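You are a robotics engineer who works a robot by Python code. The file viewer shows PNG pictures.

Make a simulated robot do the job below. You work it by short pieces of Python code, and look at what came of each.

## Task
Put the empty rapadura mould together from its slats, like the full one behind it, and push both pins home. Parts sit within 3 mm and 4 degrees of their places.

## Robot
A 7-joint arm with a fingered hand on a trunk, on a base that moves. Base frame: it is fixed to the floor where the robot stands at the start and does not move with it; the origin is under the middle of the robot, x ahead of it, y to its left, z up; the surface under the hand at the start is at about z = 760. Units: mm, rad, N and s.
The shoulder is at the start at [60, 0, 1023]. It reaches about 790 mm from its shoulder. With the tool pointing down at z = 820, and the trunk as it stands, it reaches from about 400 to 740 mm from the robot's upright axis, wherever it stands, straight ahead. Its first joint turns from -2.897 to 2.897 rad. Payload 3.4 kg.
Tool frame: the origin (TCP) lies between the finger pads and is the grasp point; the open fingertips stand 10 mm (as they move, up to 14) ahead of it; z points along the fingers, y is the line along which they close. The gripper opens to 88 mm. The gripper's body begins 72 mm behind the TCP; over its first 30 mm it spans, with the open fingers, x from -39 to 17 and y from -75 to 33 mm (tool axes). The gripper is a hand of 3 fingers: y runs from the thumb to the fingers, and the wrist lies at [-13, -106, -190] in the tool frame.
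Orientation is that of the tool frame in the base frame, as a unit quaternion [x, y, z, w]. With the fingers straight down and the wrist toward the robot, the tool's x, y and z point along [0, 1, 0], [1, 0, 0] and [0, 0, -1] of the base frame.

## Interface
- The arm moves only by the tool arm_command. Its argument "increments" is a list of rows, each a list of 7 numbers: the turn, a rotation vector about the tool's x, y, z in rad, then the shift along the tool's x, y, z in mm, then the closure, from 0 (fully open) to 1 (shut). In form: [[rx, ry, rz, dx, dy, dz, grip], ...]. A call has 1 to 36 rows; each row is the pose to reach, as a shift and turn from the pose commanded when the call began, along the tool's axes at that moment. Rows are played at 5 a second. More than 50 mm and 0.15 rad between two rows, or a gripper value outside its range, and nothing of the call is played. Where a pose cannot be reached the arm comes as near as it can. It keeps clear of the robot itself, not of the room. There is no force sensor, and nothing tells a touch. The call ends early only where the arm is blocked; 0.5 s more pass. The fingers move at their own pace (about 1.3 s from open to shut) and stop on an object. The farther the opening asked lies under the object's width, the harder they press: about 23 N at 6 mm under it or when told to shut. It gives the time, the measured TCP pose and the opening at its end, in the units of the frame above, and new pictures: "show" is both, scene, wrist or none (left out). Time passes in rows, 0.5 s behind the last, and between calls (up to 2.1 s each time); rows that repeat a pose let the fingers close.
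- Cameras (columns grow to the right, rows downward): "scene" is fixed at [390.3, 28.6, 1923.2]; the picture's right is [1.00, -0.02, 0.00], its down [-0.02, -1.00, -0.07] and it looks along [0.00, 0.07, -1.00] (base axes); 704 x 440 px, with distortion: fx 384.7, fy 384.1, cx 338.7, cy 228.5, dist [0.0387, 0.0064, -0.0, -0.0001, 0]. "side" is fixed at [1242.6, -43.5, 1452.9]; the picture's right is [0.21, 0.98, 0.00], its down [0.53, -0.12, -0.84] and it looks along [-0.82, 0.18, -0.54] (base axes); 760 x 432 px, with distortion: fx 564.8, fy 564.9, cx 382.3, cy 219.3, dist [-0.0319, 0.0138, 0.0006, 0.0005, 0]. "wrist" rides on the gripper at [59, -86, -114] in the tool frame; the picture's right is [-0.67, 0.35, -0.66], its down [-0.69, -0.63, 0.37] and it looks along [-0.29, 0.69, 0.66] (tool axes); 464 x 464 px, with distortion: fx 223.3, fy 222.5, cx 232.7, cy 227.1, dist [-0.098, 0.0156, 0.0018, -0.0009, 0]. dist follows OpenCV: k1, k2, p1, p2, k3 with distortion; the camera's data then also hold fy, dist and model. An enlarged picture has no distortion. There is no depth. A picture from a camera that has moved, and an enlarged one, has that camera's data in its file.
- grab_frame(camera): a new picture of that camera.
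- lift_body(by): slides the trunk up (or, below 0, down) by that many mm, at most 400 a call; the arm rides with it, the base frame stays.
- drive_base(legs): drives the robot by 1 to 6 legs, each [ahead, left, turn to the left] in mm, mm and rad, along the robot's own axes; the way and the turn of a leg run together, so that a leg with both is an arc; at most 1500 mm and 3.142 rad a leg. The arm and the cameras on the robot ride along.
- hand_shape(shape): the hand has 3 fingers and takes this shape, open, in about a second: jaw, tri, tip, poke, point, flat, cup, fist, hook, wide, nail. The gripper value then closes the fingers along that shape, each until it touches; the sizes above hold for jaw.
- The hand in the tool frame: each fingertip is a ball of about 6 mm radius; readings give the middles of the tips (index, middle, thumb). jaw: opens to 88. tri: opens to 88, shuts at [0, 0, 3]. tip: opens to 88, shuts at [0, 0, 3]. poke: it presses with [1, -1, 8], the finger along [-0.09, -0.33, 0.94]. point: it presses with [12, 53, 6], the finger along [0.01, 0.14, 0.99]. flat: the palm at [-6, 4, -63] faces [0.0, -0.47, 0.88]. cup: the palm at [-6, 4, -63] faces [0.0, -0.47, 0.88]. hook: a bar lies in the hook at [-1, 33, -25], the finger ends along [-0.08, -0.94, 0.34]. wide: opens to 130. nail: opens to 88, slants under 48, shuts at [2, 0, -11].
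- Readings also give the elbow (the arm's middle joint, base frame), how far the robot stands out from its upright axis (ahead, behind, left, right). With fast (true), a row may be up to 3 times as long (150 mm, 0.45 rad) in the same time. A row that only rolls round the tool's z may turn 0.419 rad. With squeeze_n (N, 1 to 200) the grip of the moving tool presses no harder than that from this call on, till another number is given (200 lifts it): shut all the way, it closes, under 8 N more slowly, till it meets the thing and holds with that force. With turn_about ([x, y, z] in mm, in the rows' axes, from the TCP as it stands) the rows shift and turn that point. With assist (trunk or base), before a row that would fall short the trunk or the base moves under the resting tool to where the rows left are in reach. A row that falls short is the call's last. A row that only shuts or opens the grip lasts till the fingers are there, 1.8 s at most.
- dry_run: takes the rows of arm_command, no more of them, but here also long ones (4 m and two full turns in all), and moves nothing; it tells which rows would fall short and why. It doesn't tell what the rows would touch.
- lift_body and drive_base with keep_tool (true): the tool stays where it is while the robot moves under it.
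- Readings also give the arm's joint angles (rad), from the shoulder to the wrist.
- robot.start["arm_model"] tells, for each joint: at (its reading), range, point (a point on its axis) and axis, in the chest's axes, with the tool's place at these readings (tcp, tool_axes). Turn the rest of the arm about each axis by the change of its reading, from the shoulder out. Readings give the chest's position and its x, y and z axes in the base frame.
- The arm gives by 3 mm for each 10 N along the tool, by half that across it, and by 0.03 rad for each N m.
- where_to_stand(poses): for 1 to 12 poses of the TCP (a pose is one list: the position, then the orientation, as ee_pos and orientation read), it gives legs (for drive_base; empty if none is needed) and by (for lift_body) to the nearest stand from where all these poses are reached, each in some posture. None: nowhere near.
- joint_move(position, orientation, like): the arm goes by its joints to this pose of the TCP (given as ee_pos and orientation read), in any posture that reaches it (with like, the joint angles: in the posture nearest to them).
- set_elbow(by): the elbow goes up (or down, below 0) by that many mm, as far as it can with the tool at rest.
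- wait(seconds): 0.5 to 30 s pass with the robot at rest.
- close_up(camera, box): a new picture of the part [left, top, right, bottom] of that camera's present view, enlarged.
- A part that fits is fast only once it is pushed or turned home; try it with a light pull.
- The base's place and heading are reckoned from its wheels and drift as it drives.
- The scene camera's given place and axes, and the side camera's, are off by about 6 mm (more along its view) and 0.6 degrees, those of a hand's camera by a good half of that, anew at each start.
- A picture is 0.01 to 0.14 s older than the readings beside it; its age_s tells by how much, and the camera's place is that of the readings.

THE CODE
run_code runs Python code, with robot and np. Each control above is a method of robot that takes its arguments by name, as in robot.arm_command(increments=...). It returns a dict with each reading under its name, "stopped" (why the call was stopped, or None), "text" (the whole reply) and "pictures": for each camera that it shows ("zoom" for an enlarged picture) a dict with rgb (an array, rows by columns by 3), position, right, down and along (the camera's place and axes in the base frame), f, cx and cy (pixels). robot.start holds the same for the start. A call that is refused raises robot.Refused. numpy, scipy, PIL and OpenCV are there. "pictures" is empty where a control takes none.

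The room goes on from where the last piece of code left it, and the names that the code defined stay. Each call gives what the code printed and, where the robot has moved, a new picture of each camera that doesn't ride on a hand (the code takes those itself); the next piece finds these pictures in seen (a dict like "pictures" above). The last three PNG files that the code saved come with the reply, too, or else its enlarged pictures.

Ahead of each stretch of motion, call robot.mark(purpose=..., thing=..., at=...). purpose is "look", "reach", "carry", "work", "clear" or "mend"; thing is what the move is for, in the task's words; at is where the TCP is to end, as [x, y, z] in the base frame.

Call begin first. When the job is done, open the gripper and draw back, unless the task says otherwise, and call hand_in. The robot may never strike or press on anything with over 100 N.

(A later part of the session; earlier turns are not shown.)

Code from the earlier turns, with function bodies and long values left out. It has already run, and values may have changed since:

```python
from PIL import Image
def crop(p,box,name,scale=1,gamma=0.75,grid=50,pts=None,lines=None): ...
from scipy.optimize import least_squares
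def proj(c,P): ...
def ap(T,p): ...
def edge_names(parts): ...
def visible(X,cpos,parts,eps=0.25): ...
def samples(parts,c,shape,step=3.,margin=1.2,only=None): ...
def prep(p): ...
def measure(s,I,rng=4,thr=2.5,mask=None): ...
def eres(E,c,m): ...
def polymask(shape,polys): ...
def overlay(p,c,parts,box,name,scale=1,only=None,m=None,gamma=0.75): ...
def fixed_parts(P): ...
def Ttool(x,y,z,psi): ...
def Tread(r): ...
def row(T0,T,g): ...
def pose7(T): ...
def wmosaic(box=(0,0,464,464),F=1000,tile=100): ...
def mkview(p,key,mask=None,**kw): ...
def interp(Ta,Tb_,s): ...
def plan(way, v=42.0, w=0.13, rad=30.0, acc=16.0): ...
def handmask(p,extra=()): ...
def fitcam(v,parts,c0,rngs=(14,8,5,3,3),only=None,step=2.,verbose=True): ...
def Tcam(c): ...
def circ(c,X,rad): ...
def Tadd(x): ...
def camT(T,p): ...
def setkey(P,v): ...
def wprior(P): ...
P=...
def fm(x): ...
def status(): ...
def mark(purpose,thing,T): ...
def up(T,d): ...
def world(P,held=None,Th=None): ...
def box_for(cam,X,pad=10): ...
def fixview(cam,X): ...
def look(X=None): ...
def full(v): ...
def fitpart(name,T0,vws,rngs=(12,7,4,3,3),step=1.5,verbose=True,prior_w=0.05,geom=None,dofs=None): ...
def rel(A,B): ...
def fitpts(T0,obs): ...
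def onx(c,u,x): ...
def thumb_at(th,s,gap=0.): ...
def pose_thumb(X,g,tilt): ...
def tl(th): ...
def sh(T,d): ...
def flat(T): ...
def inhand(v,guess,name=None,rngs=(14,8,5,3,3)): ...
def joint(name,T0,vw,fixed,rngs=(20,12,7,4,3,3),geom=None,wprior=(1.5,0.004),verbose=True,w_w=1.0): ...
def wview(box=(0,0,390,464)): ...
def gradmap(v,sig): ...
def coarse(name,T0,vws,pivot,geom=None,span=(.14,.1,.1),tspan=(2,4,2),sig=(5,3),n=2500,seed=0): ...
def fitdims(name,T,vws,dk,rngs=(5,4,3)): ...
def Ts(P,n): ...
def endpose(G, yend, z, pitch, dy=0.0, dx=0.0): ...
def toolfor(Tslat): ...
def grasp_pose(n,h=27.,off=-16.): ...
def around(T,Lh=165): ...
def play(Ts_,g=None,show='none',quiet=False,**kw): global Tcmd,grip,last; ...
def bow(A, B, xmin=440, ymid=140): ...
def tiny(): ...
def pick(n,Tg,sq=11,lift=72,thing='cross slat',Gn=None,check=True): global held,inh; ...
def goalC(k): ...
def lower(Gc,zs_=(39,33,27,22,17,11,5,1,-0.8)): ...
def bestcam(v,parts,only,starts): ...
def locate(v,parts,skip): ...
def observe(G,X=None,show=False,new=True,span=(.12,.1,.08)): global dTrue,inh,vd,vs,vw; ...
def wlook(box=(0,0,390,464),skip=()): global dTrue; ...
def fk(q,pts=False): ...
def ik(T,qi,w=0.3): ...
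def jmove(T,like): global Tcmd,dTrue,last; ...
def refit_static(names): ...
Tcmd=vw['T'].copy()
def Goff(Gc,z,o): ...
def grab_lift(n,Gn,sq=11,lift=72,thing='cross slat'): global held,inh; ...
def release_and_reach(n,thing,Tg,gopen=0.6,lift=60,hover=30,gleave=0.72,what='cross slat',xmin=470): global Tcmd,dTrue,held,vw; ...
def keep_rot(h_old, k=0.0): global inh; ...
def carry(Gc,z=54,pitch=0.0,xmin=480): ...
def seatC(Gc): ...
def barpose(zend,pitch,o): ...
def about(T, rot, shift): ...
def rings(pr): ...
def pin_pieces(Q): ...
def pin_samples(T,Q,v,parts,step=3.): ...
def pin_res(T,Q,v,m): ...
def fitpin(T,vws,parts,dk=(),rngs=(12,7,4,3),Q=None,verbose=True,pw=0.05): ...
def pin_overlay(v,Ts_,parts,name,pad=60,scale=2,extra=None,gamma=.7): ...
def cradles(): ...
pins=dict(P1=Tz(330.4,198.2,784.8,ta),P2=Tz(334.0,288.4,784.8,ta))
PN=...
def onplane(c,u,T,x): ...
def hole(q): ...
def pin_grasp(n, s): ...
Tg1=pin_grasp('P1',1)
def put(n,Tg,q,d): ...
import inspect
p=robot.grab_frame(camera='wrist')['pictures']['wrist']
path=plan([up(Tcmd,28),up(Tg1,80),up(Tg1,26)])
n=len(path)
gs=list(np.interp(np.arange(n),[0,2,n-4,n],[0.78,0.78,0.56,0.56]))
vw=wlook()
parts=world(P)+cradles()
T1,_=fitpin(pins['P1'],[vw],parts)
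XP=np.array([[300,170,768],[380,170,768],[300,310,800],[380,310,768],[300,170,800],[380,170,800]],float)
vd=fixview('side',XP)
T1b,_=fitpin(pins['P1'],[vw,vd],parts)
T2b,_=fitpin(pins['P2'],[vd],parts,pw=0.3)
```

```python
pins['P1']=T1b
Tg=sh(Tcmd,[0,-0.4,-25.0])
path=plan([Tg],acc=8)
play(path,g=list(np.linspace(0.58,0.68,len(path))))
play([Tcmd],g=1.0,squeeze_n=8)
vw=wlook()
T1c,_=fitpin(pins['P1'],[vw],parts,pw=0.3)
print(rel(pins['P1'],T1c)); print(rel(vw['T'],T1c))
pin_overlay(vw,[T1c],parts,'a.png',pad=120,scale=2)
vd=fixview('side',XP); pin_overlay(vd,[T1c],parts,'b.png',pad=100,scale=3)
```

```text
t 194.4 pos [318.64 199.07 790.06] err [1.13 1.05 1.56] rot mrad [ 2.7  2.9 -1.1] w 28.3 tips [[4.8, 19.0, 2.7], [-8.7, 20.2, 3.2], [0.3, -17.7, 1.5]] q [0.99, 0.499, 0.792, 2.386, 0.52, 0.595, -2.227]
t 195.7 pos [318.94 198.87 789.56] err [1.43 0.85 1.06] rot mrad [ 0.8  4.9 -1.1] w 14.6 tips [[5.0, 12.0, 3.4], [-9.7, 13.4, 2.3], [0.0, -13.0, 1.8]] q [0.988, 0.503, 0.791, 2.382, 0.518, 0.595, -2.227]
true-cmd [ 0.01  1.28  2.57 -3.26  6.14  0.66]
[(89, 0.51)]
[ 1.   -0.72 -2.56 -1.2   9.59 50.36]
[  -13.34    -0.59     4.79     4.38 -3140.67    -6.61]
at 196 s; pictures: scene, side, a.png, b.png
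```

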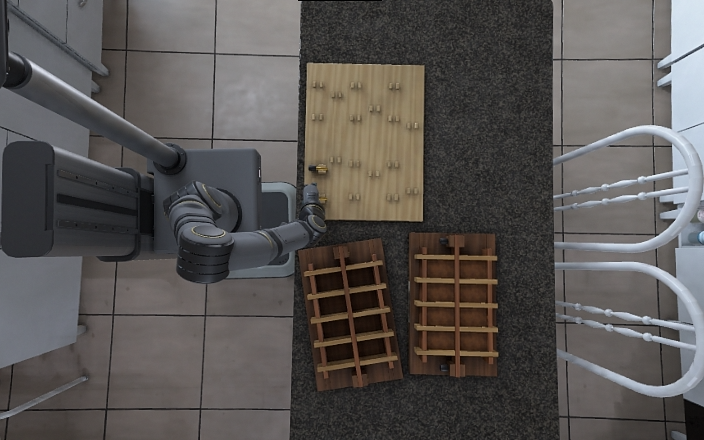

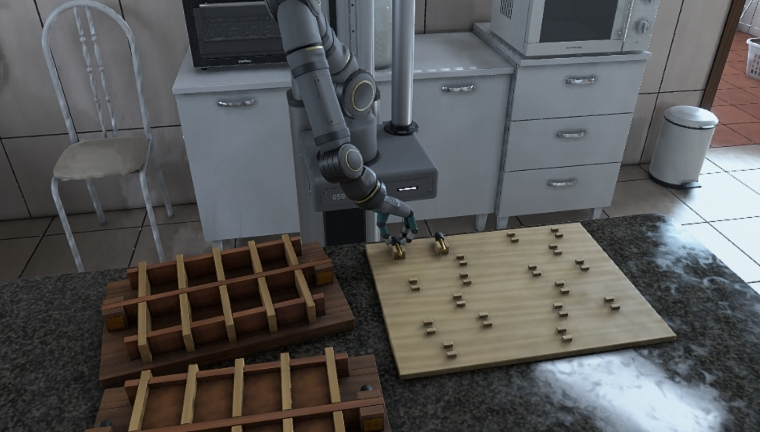

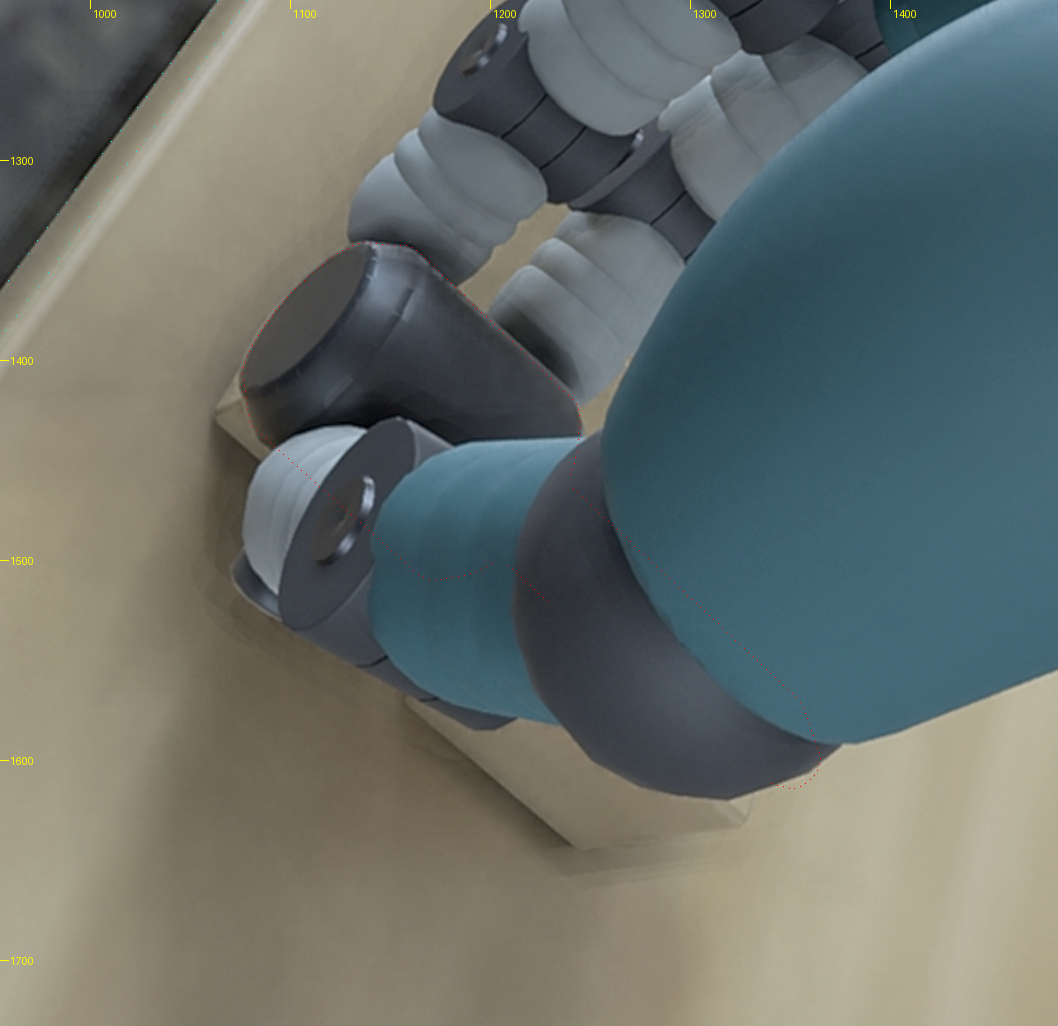

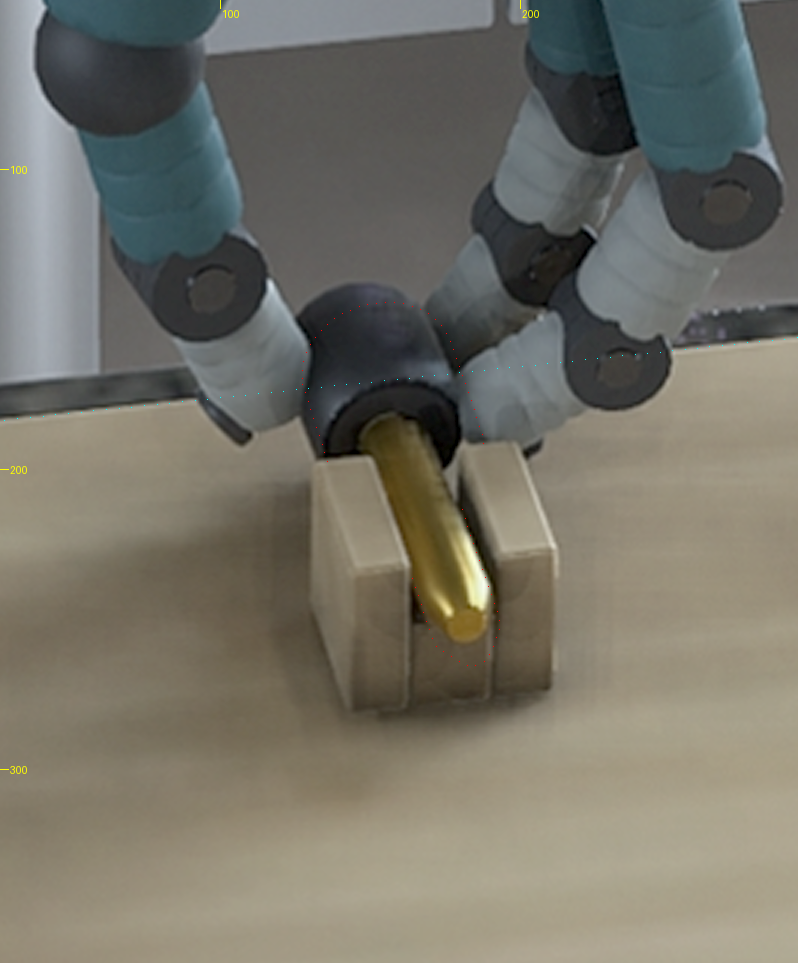

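```python
H1=np.linalg.inv(vw['T'])@pins['P1']
mark('carry','first pin',hole(1)@Tadd([-5,0,0,0,0,0])@np.linalg.inv(H1))
play([up(Tcmd,6),up(Tcmd,15),up(Tcmd,27),up(Tcmd,36)])
vw=wlook()
XH=lambda T:ap(T,np.array([[x,y,z] for x in(-35,50) for y in(-30,30) for z in(-20,25)],float))
T0=vw['T']@H1
vd=fixview('side',XH(T0)); vs=fixview('scene',XH(T0))
T1d,_=fitpin(T0@Tadd([0,0,0,0,0,0.06]),[vw,vd],world(P))
print(rel(T0,T1d)); print((np.linalg.inv(vw['T'])@T1d).round(3))
pin_overlay(vw,[T1d],parts,'a.png',pad=80,scale=2)
pin_overlay(vd,[T1d],parts,'b.png',pad=80,scale=3)
pin_overlay(vs,[T1d],parts,'c.png',pad=80,scale=3)
```

```text
t 197.0 pos [317.97 199.95 826.56] err [0.46 1.92 2.06] rot mrad [-1.2  4.9 -1.1] w 13.4 tips [[4.4, 12.4, 3.1], [-9.7, 13.4, 2.3], [0.0, -13.0, 1.8]] q [1.063, 0.337, 0.878, 2.396, 0.586, 0.728, -2.21]
true-cmd [0.59 0.83 0.87 0.71 3.07 1.2 ]
[(94, 0.63), (77, 1.08)]
[  0.69  -1.97  -1.32   2.49 -53.04  24.46]
[[ -1.    -0.03   0.06 -12.95]
 [ -0.03   1.     0.    -1.81]
 [ -0.06   0.    -1.     3.55]
 [  0.     0.     0.     1.  ]]
at 197 s; pictures: scene, side, a.png, b.png, c.png
```

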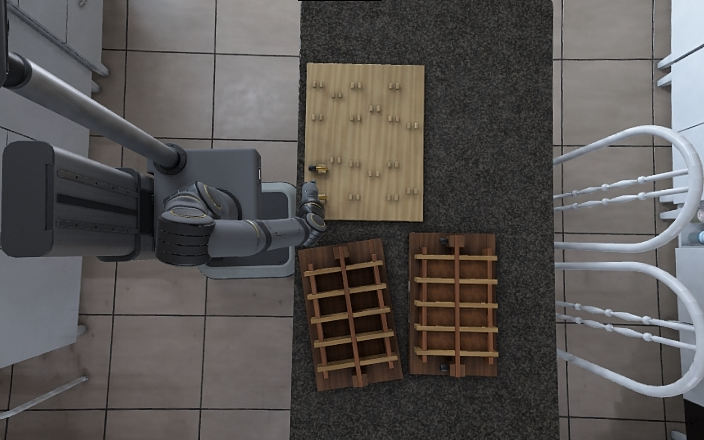

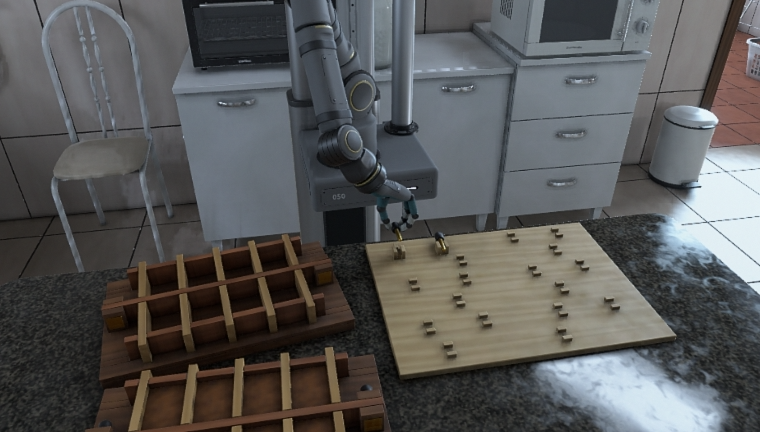

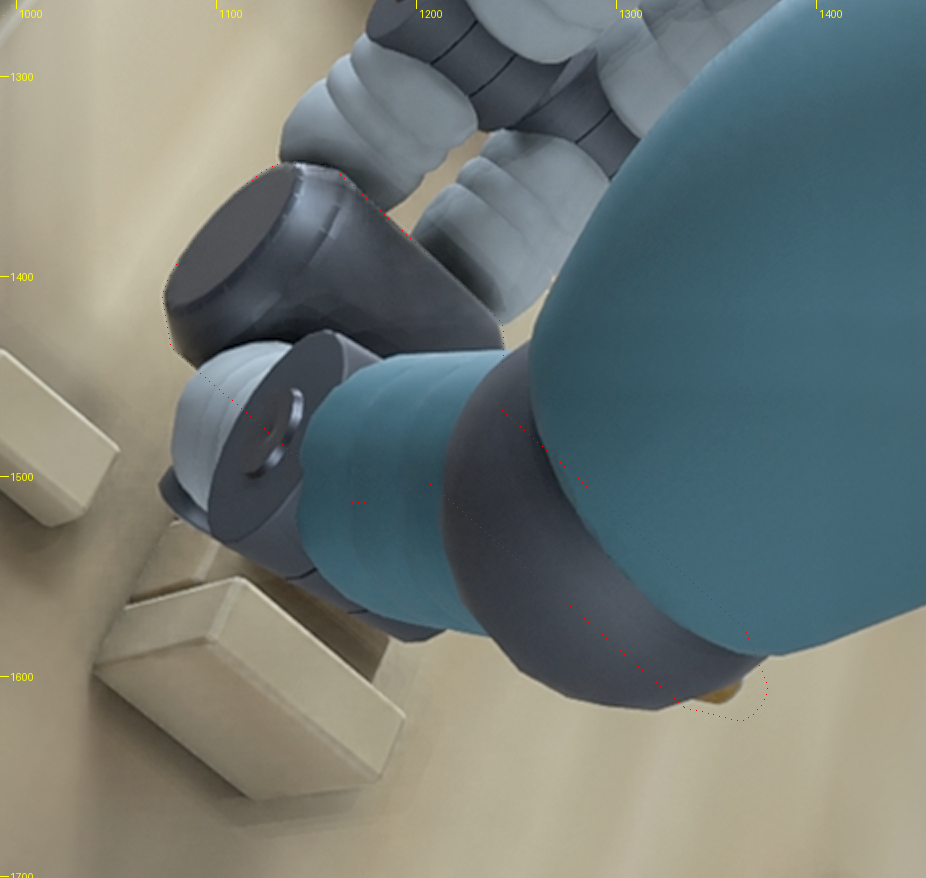

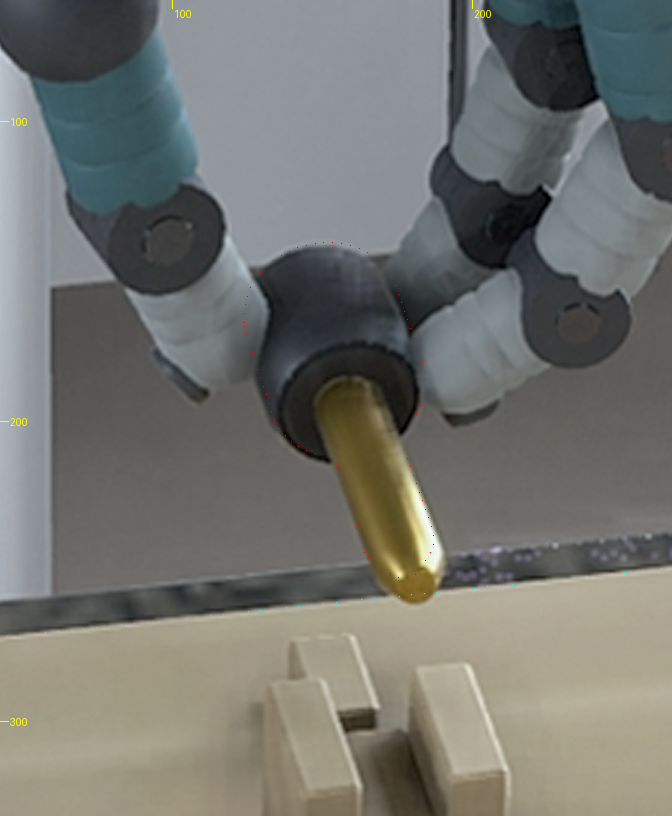

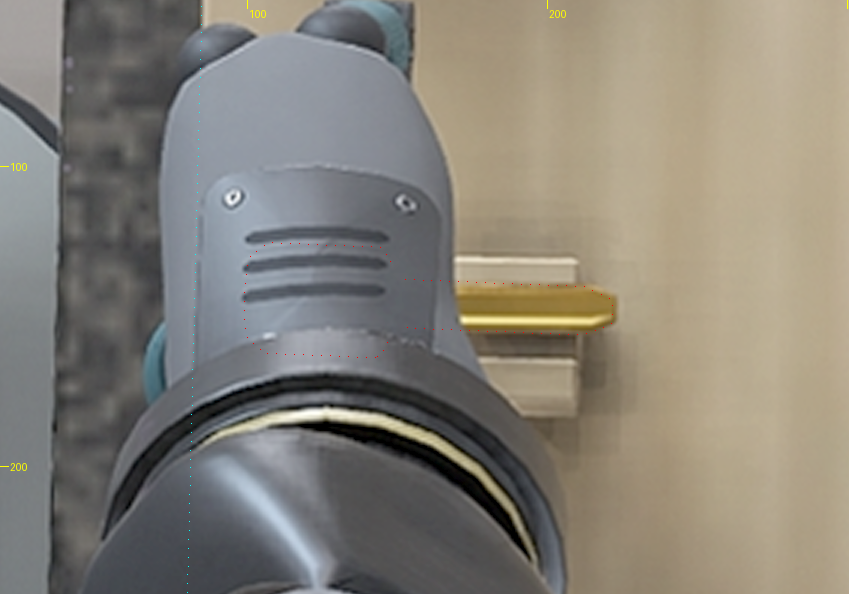

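```python
print(vw.keys())
m=vw['mask']; print(m.shape,m.dtype,m.mean())
I=vw['p']['rgb'].copy().astype(float); I[m>0]*=0.5
Image.fromarray((255*(I[1200:1750,1000:1500]/255)**0.6).astype(np.uint8)).resize((1000,1100)).save('a.png')
```

```text
dict_keys(['p', 'c', 'key', 'I', 'mask', 'c0', 'cf', 'T'])
(2469, 2451) bool 0.19636540842059655
at 197 s; pictures: a.png
```

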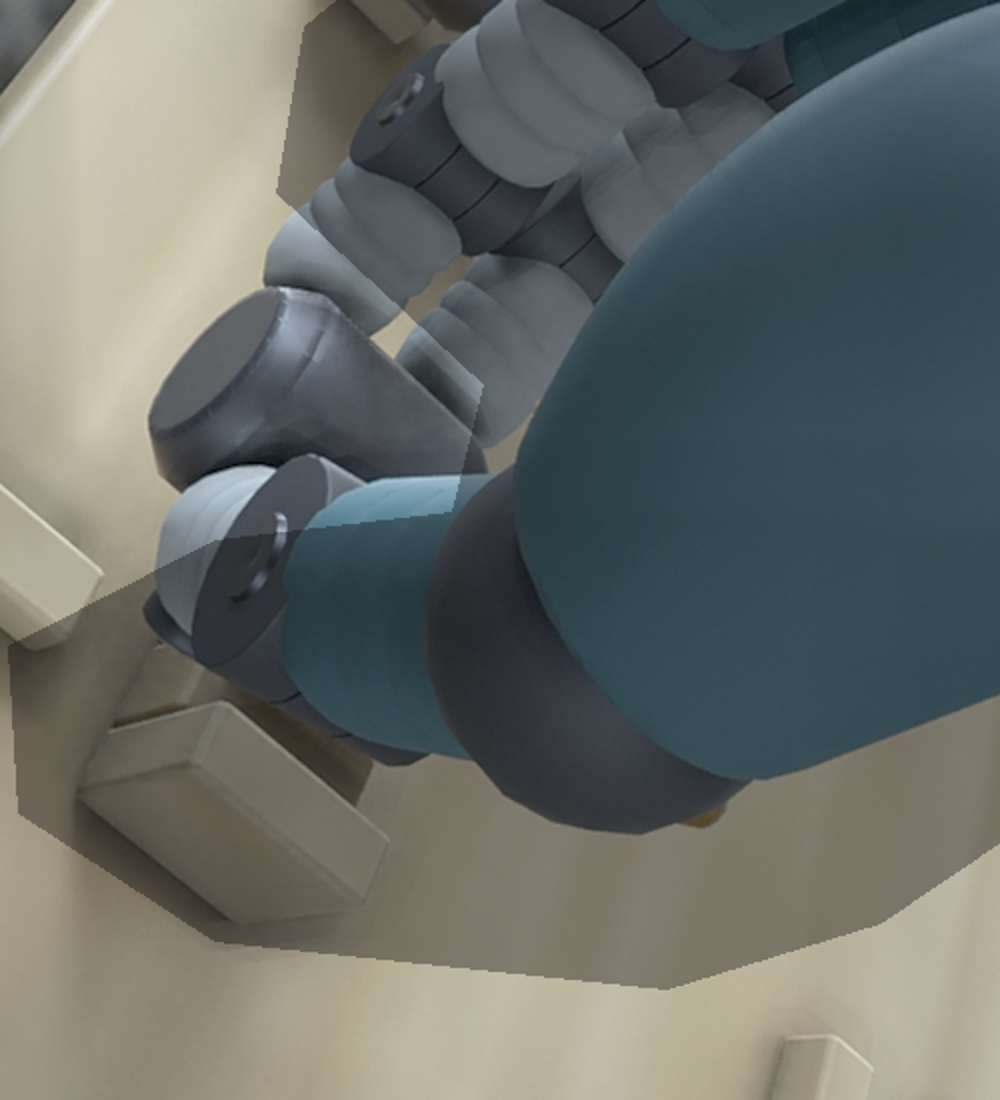

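```python
def brasspts(v,ctr,rad,hue=(0.55,)):
    # silhouette points of the brass tip near ctr
    x0,y0=int(ctr[0]-rad),int(ctr[1]-rad); im=v['p']['rgb'][y0:y0+2*rad,x0:x0+2*rad].astype(float)
    return im
crop(vw['p'],(1320,1575,1390,1635),'a.png',scale=12,gamma=.6,grid=10)
thumbpoly=np.array([[1075,1470],[1090,1437],[1120,1428],[1160,1423],[1185,1434],[1245,1432],[1265,1380],[1330,1270],[1500,1190],[1800,1190],[1800,1500],[1500,1552],[1380,1594],[1360,1604],[1340,1614],[1315,1620],[1250,1600],[1200,1588],[1150,1570],[1068,1510]],float)
def pinmask(v): return polymask(v['p']['rgb'].shape,[thumbpoly])
def fitpin2(T,items,parts,dk=(),rngs=(12,7,4,3),Q=None,pw=0.05,shw=None):
    # items: (view, mask, xmin, xmax, shift sigma px)
    Q=dict(Q or PN); sc=np.array([1,1,1,.02,.02]); shs=np.zeros((len(items),2))
    for rng in rngs:
        ms=[]
        for i,(v,mask,x0,x1,sg) in enumerate(items):
            s=pin_samples(T,Q,v,parts,step=2.)
            xx=ap(np.linalg.inv(T),s['X'])[:,0]; ok=(xx>=x0)&(xx<=x1); s={k:x[ok] for k,x in s.items()}
            s['u']=s['u']+shs[i]
            s['piece']=s['ids']; s['ids']=np.zeros(len(s['u']),int)
            m=measure(s,v['I'],rng=min(rng,max(3,rng*v['cf']['f']/np.linalg.norm(T[:3,3]-v['cf']['pos'])/4)),mask=None,thr=2.); m['ids']=m['piece']
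            if mask is not None:
                ui=np.round(m['m']).astype(int); ok=~mask[ui[:,1],ui[:,0]]; m={k:x[ok] for k,x in m.items()}
            ms.append(m)
        nd=len(dk)
        def mk(x):
            y=x[:5]*sc; R=dict(Q); R.update({k:Q[k]+d for k,d in zip(dk,x[5:5+nd])}); return T@Tadd([y[0],y[1],y[2],0,y[3],y[4]]),R
        def rs(x):
            S=x[5+nd:].reshape(-1,2); TT,R=mk(x)
            return [pin_res(TT,R,it[0],m)+m['n']@S[i] for i,(it,m) in enumerate(zip(items,ms))]
        sgs=np.repeat([it[4] for it in items],2)
        f=lambda x:np.concatenate([r/max(1,rng/4) for r in rs(x)]+[x[:5+nd]*pw]+[np.repeat(x[5+nd:]/sgs,4)])
        r=least_squares(f,np.r_[np.zeros(5+nd),shs.ravel()],loss='cauchy'); res=rs(r.x); T,Q=mk(r.x); shs=r.x[5+nd:].reshape(-1,2)
    print([(len(a),float(np.median(np.abs(a)).round(2))) if len(a) else 0 for a in res],shs.round(1).tolist())
    return T,Q
items=[(vw,pinmask(vw),-30,40,0.3),(vd,None,-30,40,1.5),(vs,None,12,40,1.5)]
Ta,Qa=fitpin2(T1d@Tadd([-1,1,0,0,0.03,0.02]),items,world(P),dk=('rh','lh','ls','rs'),rngs=(14,10,7,4,3))
print({k:round(float(Qa[k]),2) for k in Qa}); print((np.linalg.inv(vw['T'])@Ta).round(3)); print(rel(T1d,Ta))
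Tb_,_=fitpin2(Ta,items,world(P)); print(rel(T1d,Tb_))
PN0=dict(PN); PN.update(Qa)
pin_overlay(vw,[Ta],parts,'b.png',pad=40,scale=3); pin_overlay(vd,[Ta],parts,'c.png',pad=40,scale=4)
PN.update(PN0)
```

```text
[(150, 0.28), (122, 0.43), (55, 0.92)] [[0.0, -0.0], [-1.7, 1.0], [0.8, 0.6]]
{'rh': 8.88, 'lh': 21.24, 'c1': 2.0, 'c1l': 2.7, 'c2': 1.43, 'rs': 3.73, 'ls': 36.62, 'tl': 4.42, 'rt': 1.99}
[[ -1.     0.01  -0.01 -12.55]
 [  0.01   1.     0.    -1.26]
 [  0.01   0.    -1.     4.4 ]
 [  0.     0.     0.     1.  ]]
[-0.47  0.54 -0.82 -0.06 68.69 37.67]
[(150, 0.4), (124, 0.24), (50, 0.58)] [[0.0, -0.0], [-2.9, -0.3], [0.5, 0.4]]
[ 0.27  0.88 -1.24  0.07 63.56 38.43]
at 197 s; pictures: a.png, b.png, c.png
```

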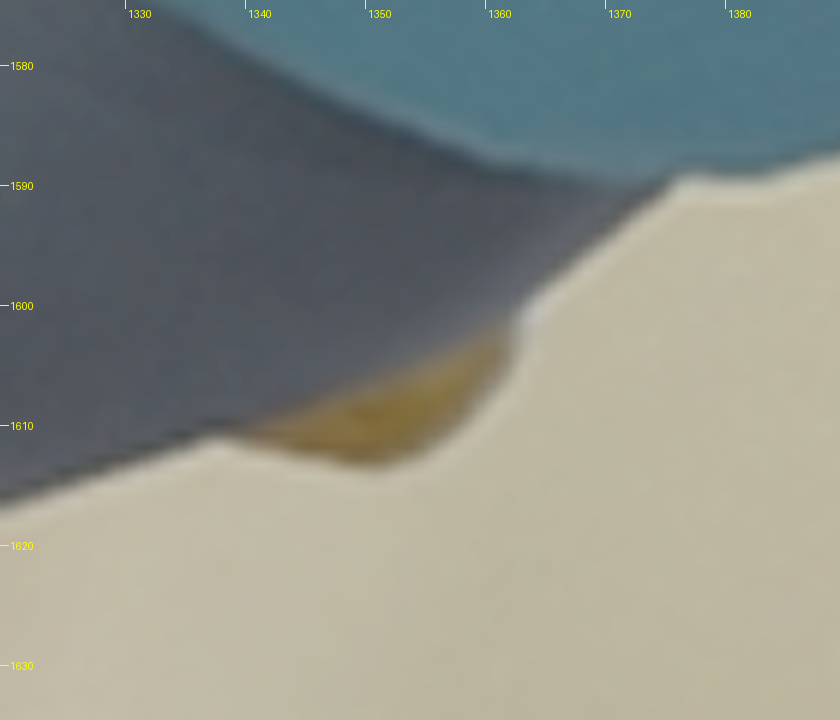

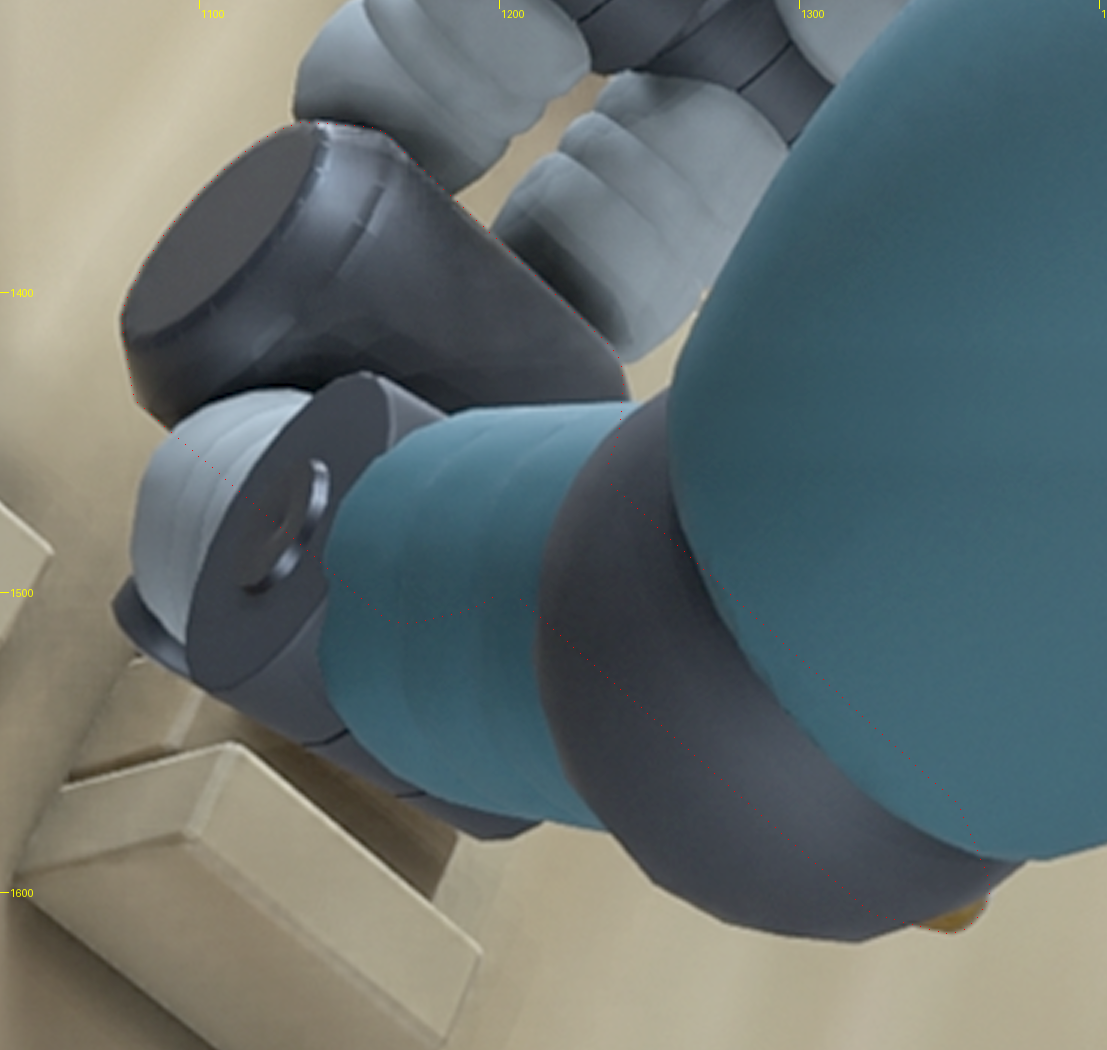

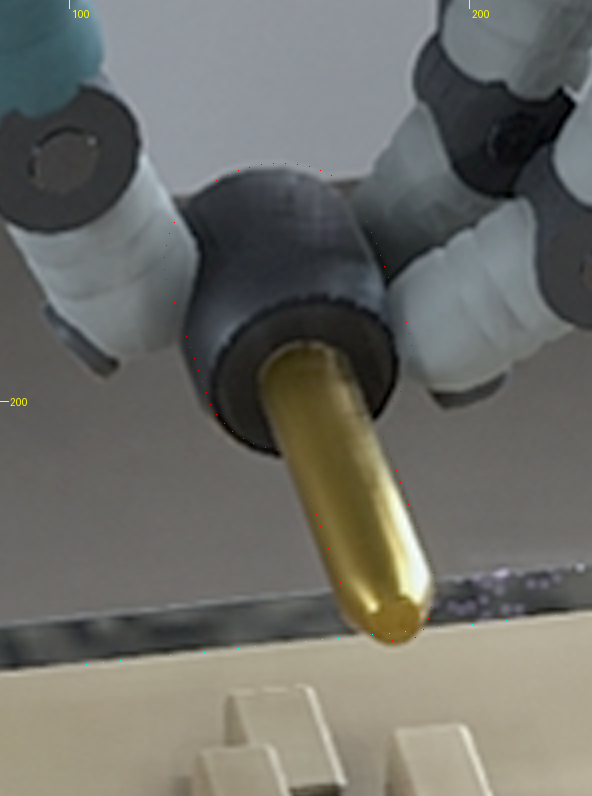

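```python
Hp=np.linalg.inv(vw['T'])@interp(Ta,Tb_,0.5)
PN['lh']=21.5; PN['rs']=3.8
def putH(q,d,dz=0): return hole(q)@Tadd([-d,0,dz,0,0,0])@np.linalg.inv(Hp)
G=putH(1,41,34)
path=plan([up(interp(Tcmd,G,0.3),12),G])
print(len(path)); play(path)
vw=wlook()
def pinviews(T0,side=True):
    vs=fixview('scene',XH(T0)); vd=fixview('side',XH(T0)) if side else None
    return vs,vd
T0=vw['T']@Hp
vs,vd=pinviews(T0)
items=[(vw,pinmask(vw),-30,40,0.3),(vd,None,-30,40,1.5),(vs,None,14,40,1.5)]
Tp,_=fitpin2(T0,items,world(P),rngs=(7,4,3))
print('in hand change',rel(T0,Tp)); print('vs hole',rel(hole(1),Tp),'tip',ap(np.linalg.inv(hole(1))@Tp,[PN['ls'],0,0]))
pin_overlay(vw,[Tp],world(P),'a.png',pad=250,scale=1.3); pin_overlay(vd,[Tp],world(P),'b.png',pad=100,scale=3); pin_overlay(vs,[Tp],world(P),'c.png',pad=80,scale=3)
```

```text
6
t 198.6 pos [327.33  27.42 839.23] err [-1.07  0.39  0.67] rot mrad [ 1.6 11.2 -3.5] w 13.4 tips [[4.4, 12.4, 3.1], [-9.6, 12.3, 2.4], [0.0, -13.0, 1.8]] q [1.197, 0.531, 0.616, 1.979, 0.202, 1.164, -2.384]
true-cmd [ 0.46 -2.08  0.33 -2.53 10.31  3.65]
[(149, 0.62), (97, 0.3), (54, 0.76)] [[-0.0, 0.0], [1.5, 0.9], [0.4, -1.2]]
in hand change [ 0.34  0.23 -0.48  0.01  5.13 -2.51]
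vs hole [-41.19  -1.89  33.05   2.65  15.42  -6.11] tip [-4.94 -2.11 32.49]
at 199 s; pictures: scene, side, a.png, b.png, c.png
```

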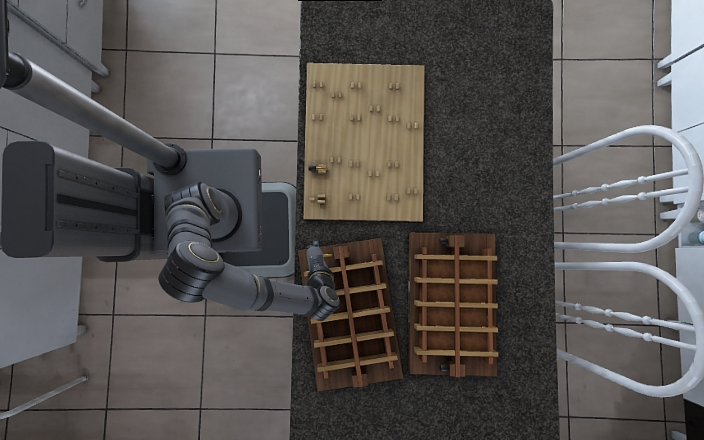

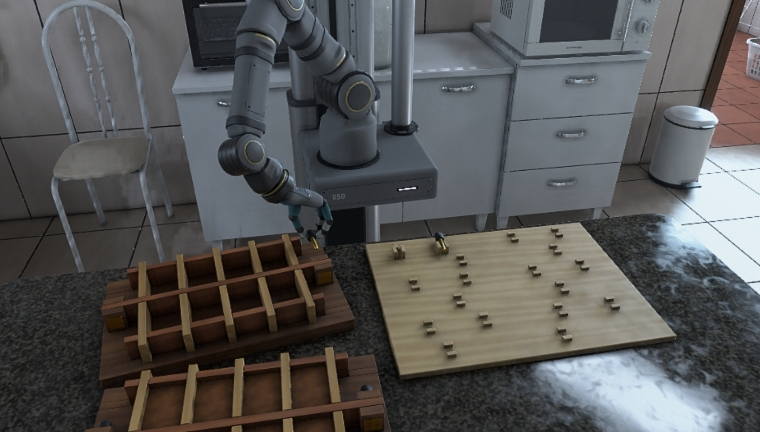

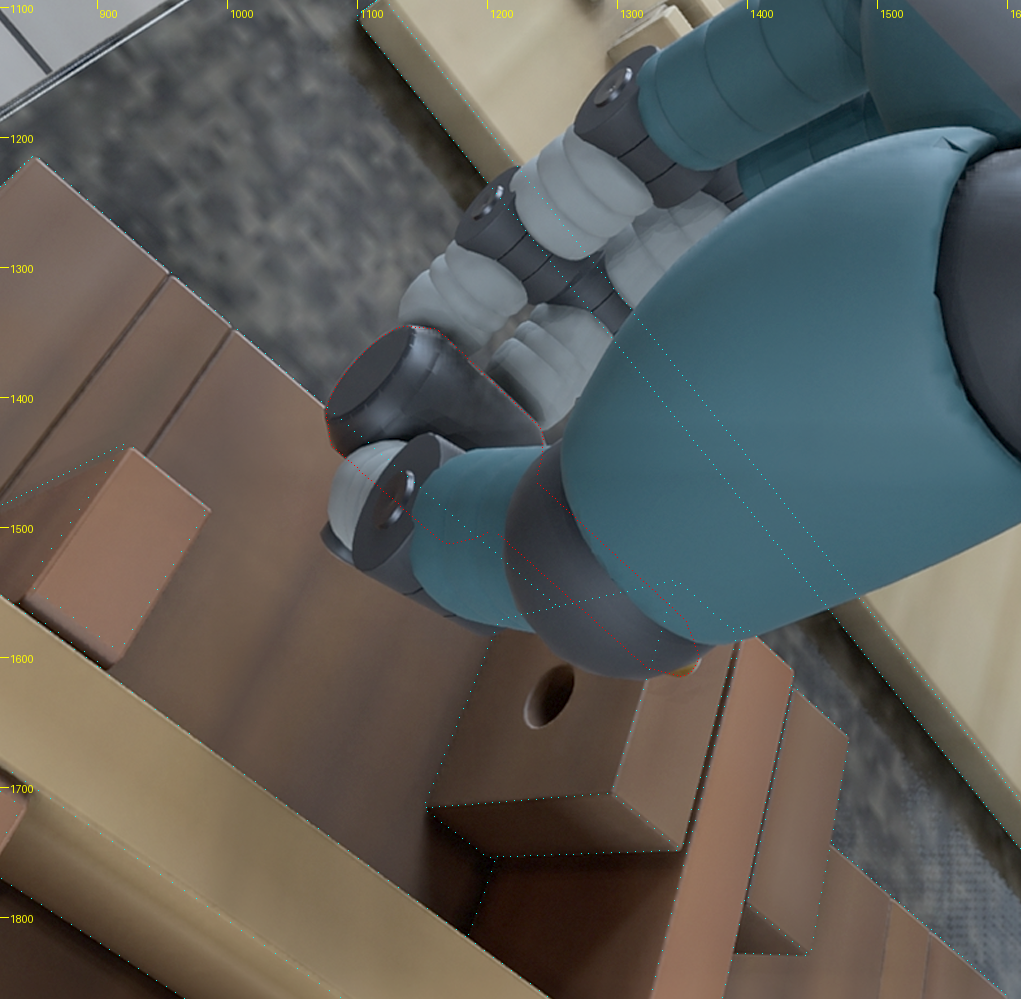

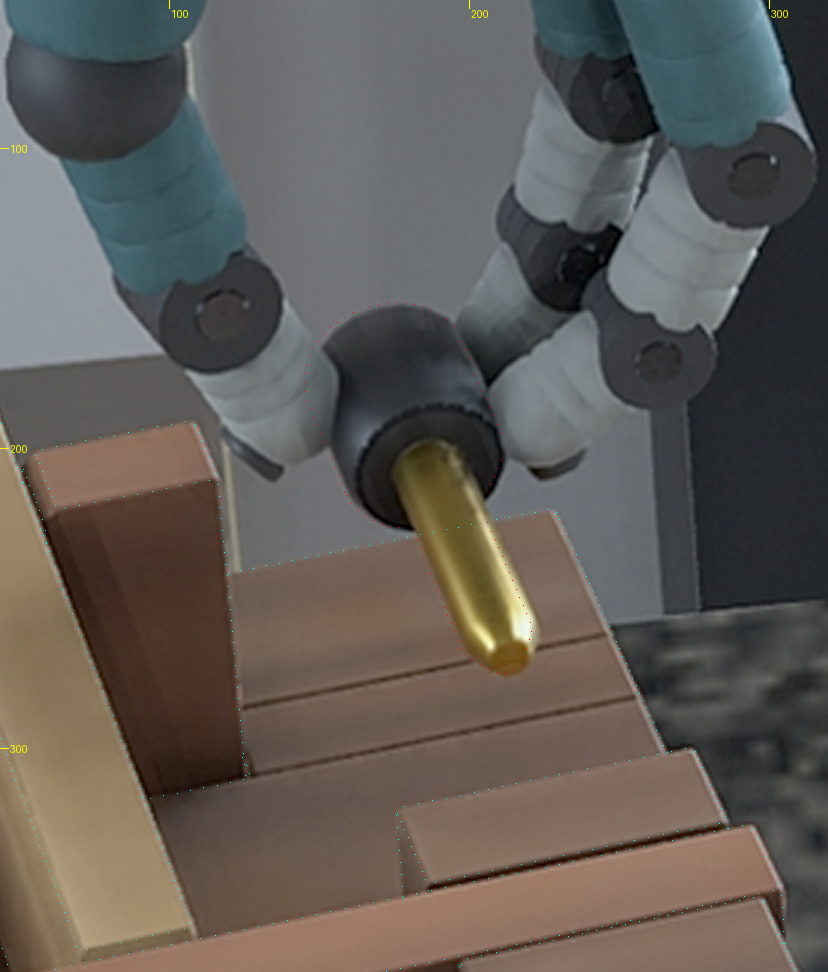

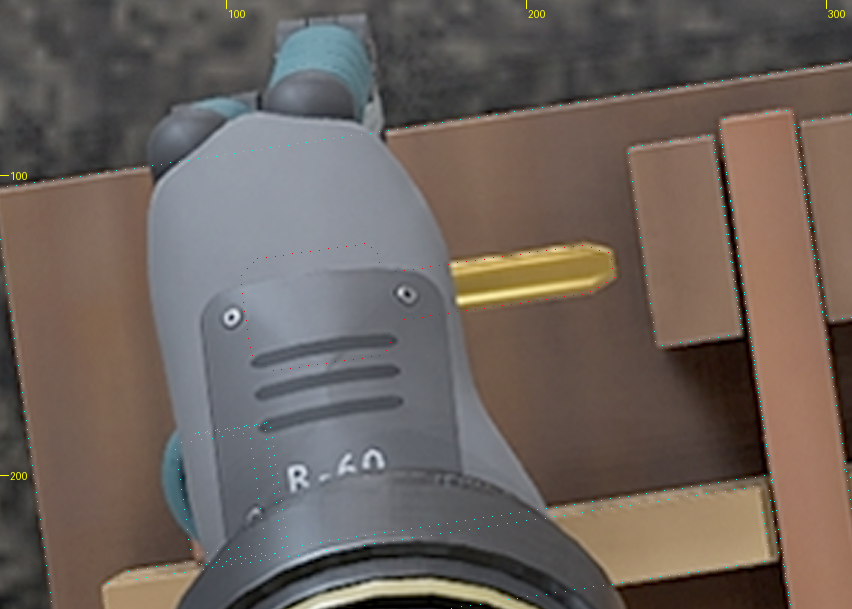

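```python
def fithole(v,q,name=None,H=None):
    H=hole(q) if H is None else H; th=np.linspace(0,2*np.pi,60,endpoint=False); x=np.array([0,0,5.])
    pts=lambda x:ap(H,np.c_[0*th,x[0]+x[2]*np.cos(th),x[1]+x[2]*np.sin(th)])
    for rng in (8,5,3):
        u=proj(v['cf'],pts(x)); tg=np.roll(u,-1,0)-np.roll(u,1,0); tg/=np.linalg.norm(tg,axis=1)[:,None]; n=np.c_[tg[:,1],-tg[:,0]]
        s=dict(ids=np.zeros(60,int),u=u,n=n,tg=tg,k=np.arange(60))
        m=measure(s,v['I'],rng=rng,thr=1.)
        f=lambda x:((proj(v['cf'],pts(x))[m['k']]-m['m'])*m['n']).sum(1)
        x=least_squares(f,x,loss='cauchy').x
    if name:
        u=proj(v['cf'],pts(x)); c=u.mean(0); crop(v['p'],(c[0]-50,c[1]-50,c[0]+50,c[1]+50),name,scale=8,gamma=.5,pts=u,grid=20)
    print('hole dy,dz,r',x.round(2),'res',np.median(np.abs(f(x))).round(2),len(m['u'])); return x
xh=fithole(vw,1,'a.png')
```

```text
hole dy,dz,r [-0.15  0.08  4.99] res 0.31 48
at 199 s; pictures: a.png
```

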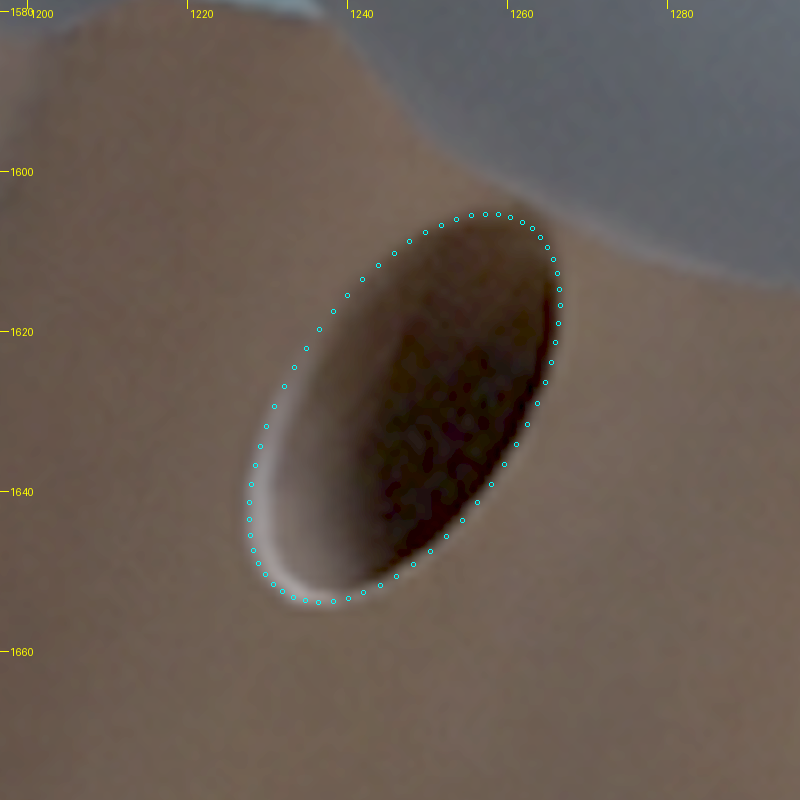

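```python
Hp=np.linalg.inv(vw['T'])@interp(T0,Tp,0.6)
def cmdfor(Tpin): return Tpin@np.linalg.inv(Hp)@np.linalg.inv(vw['T'])@Tcmd
G=cmdfor(hole(1)@Tadd([-40.3,0,0.4,0,0,0]))
play(plan([G],acc=8))
vw=wlook(); T0=vw['T']@Hp
vs,vd=pinviews(T0)
items=[(vw,pinmask(vw),-30,40,0.3),(vd,None,-30,40,1.5),(vs,None,16,40,1.5)]
Tp,_=fitpin2(T0,items,world(P),rngs=(5,4,3),pw=0.3)
print('pred vs hole',rel(hole(1),T0)); print('in hand change',rel(T0,Tp)); print('vs hole',rel(hole(1),Tp),'tip',ap(np.linalg.inv(hole(1))@Tp,[PN['ls'],0,0]))
pin_overlay(vw,[Tp],world(P),'a.png',pad=150,scale=1.7); pin_overlay(vd,[Tp],world(P),'b.png',pad=100,scale=3); pin_overlay(vs,[Tp],world(P),'c.png',pad=80,scale=3)
```

```text
t 199.8 pos [327.6   29.34 806.73] err [-1.49  0.28  1.18] rot mrad [ 1.6  4.7 -0.7] w 13.4 tips [[4.4, 12.4, 3.1], [-9.6, 12.3, 2.4], [0.0, -13.0, 1.8]] q [1.176, 0.616, 0.592, 1.988, 0.171, 1.072, -2.412]
true-cmd [ 0.53 -2.11 -0.32 -2.14  7.41 -0.57]
[(134, 0.46), (66, 0.32), (46, 0.88)] [[-0.0, 0.0], [-0.1, 0.1], [-0.4, -1.2]]
pred vs hole [-40.36   0.03   1.09  -0.46  -2.89   4.21]
in hand change [  0.42   0.49  -0.4    0.   -10.48  -0.05]
vs hole [-39.95   0.52   0.69  -0.44 -13.37   4.16] tip [-3.7   0.67  1.17]
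at 200 s; pictures: scene, side, a.png, b.png, c.png
```

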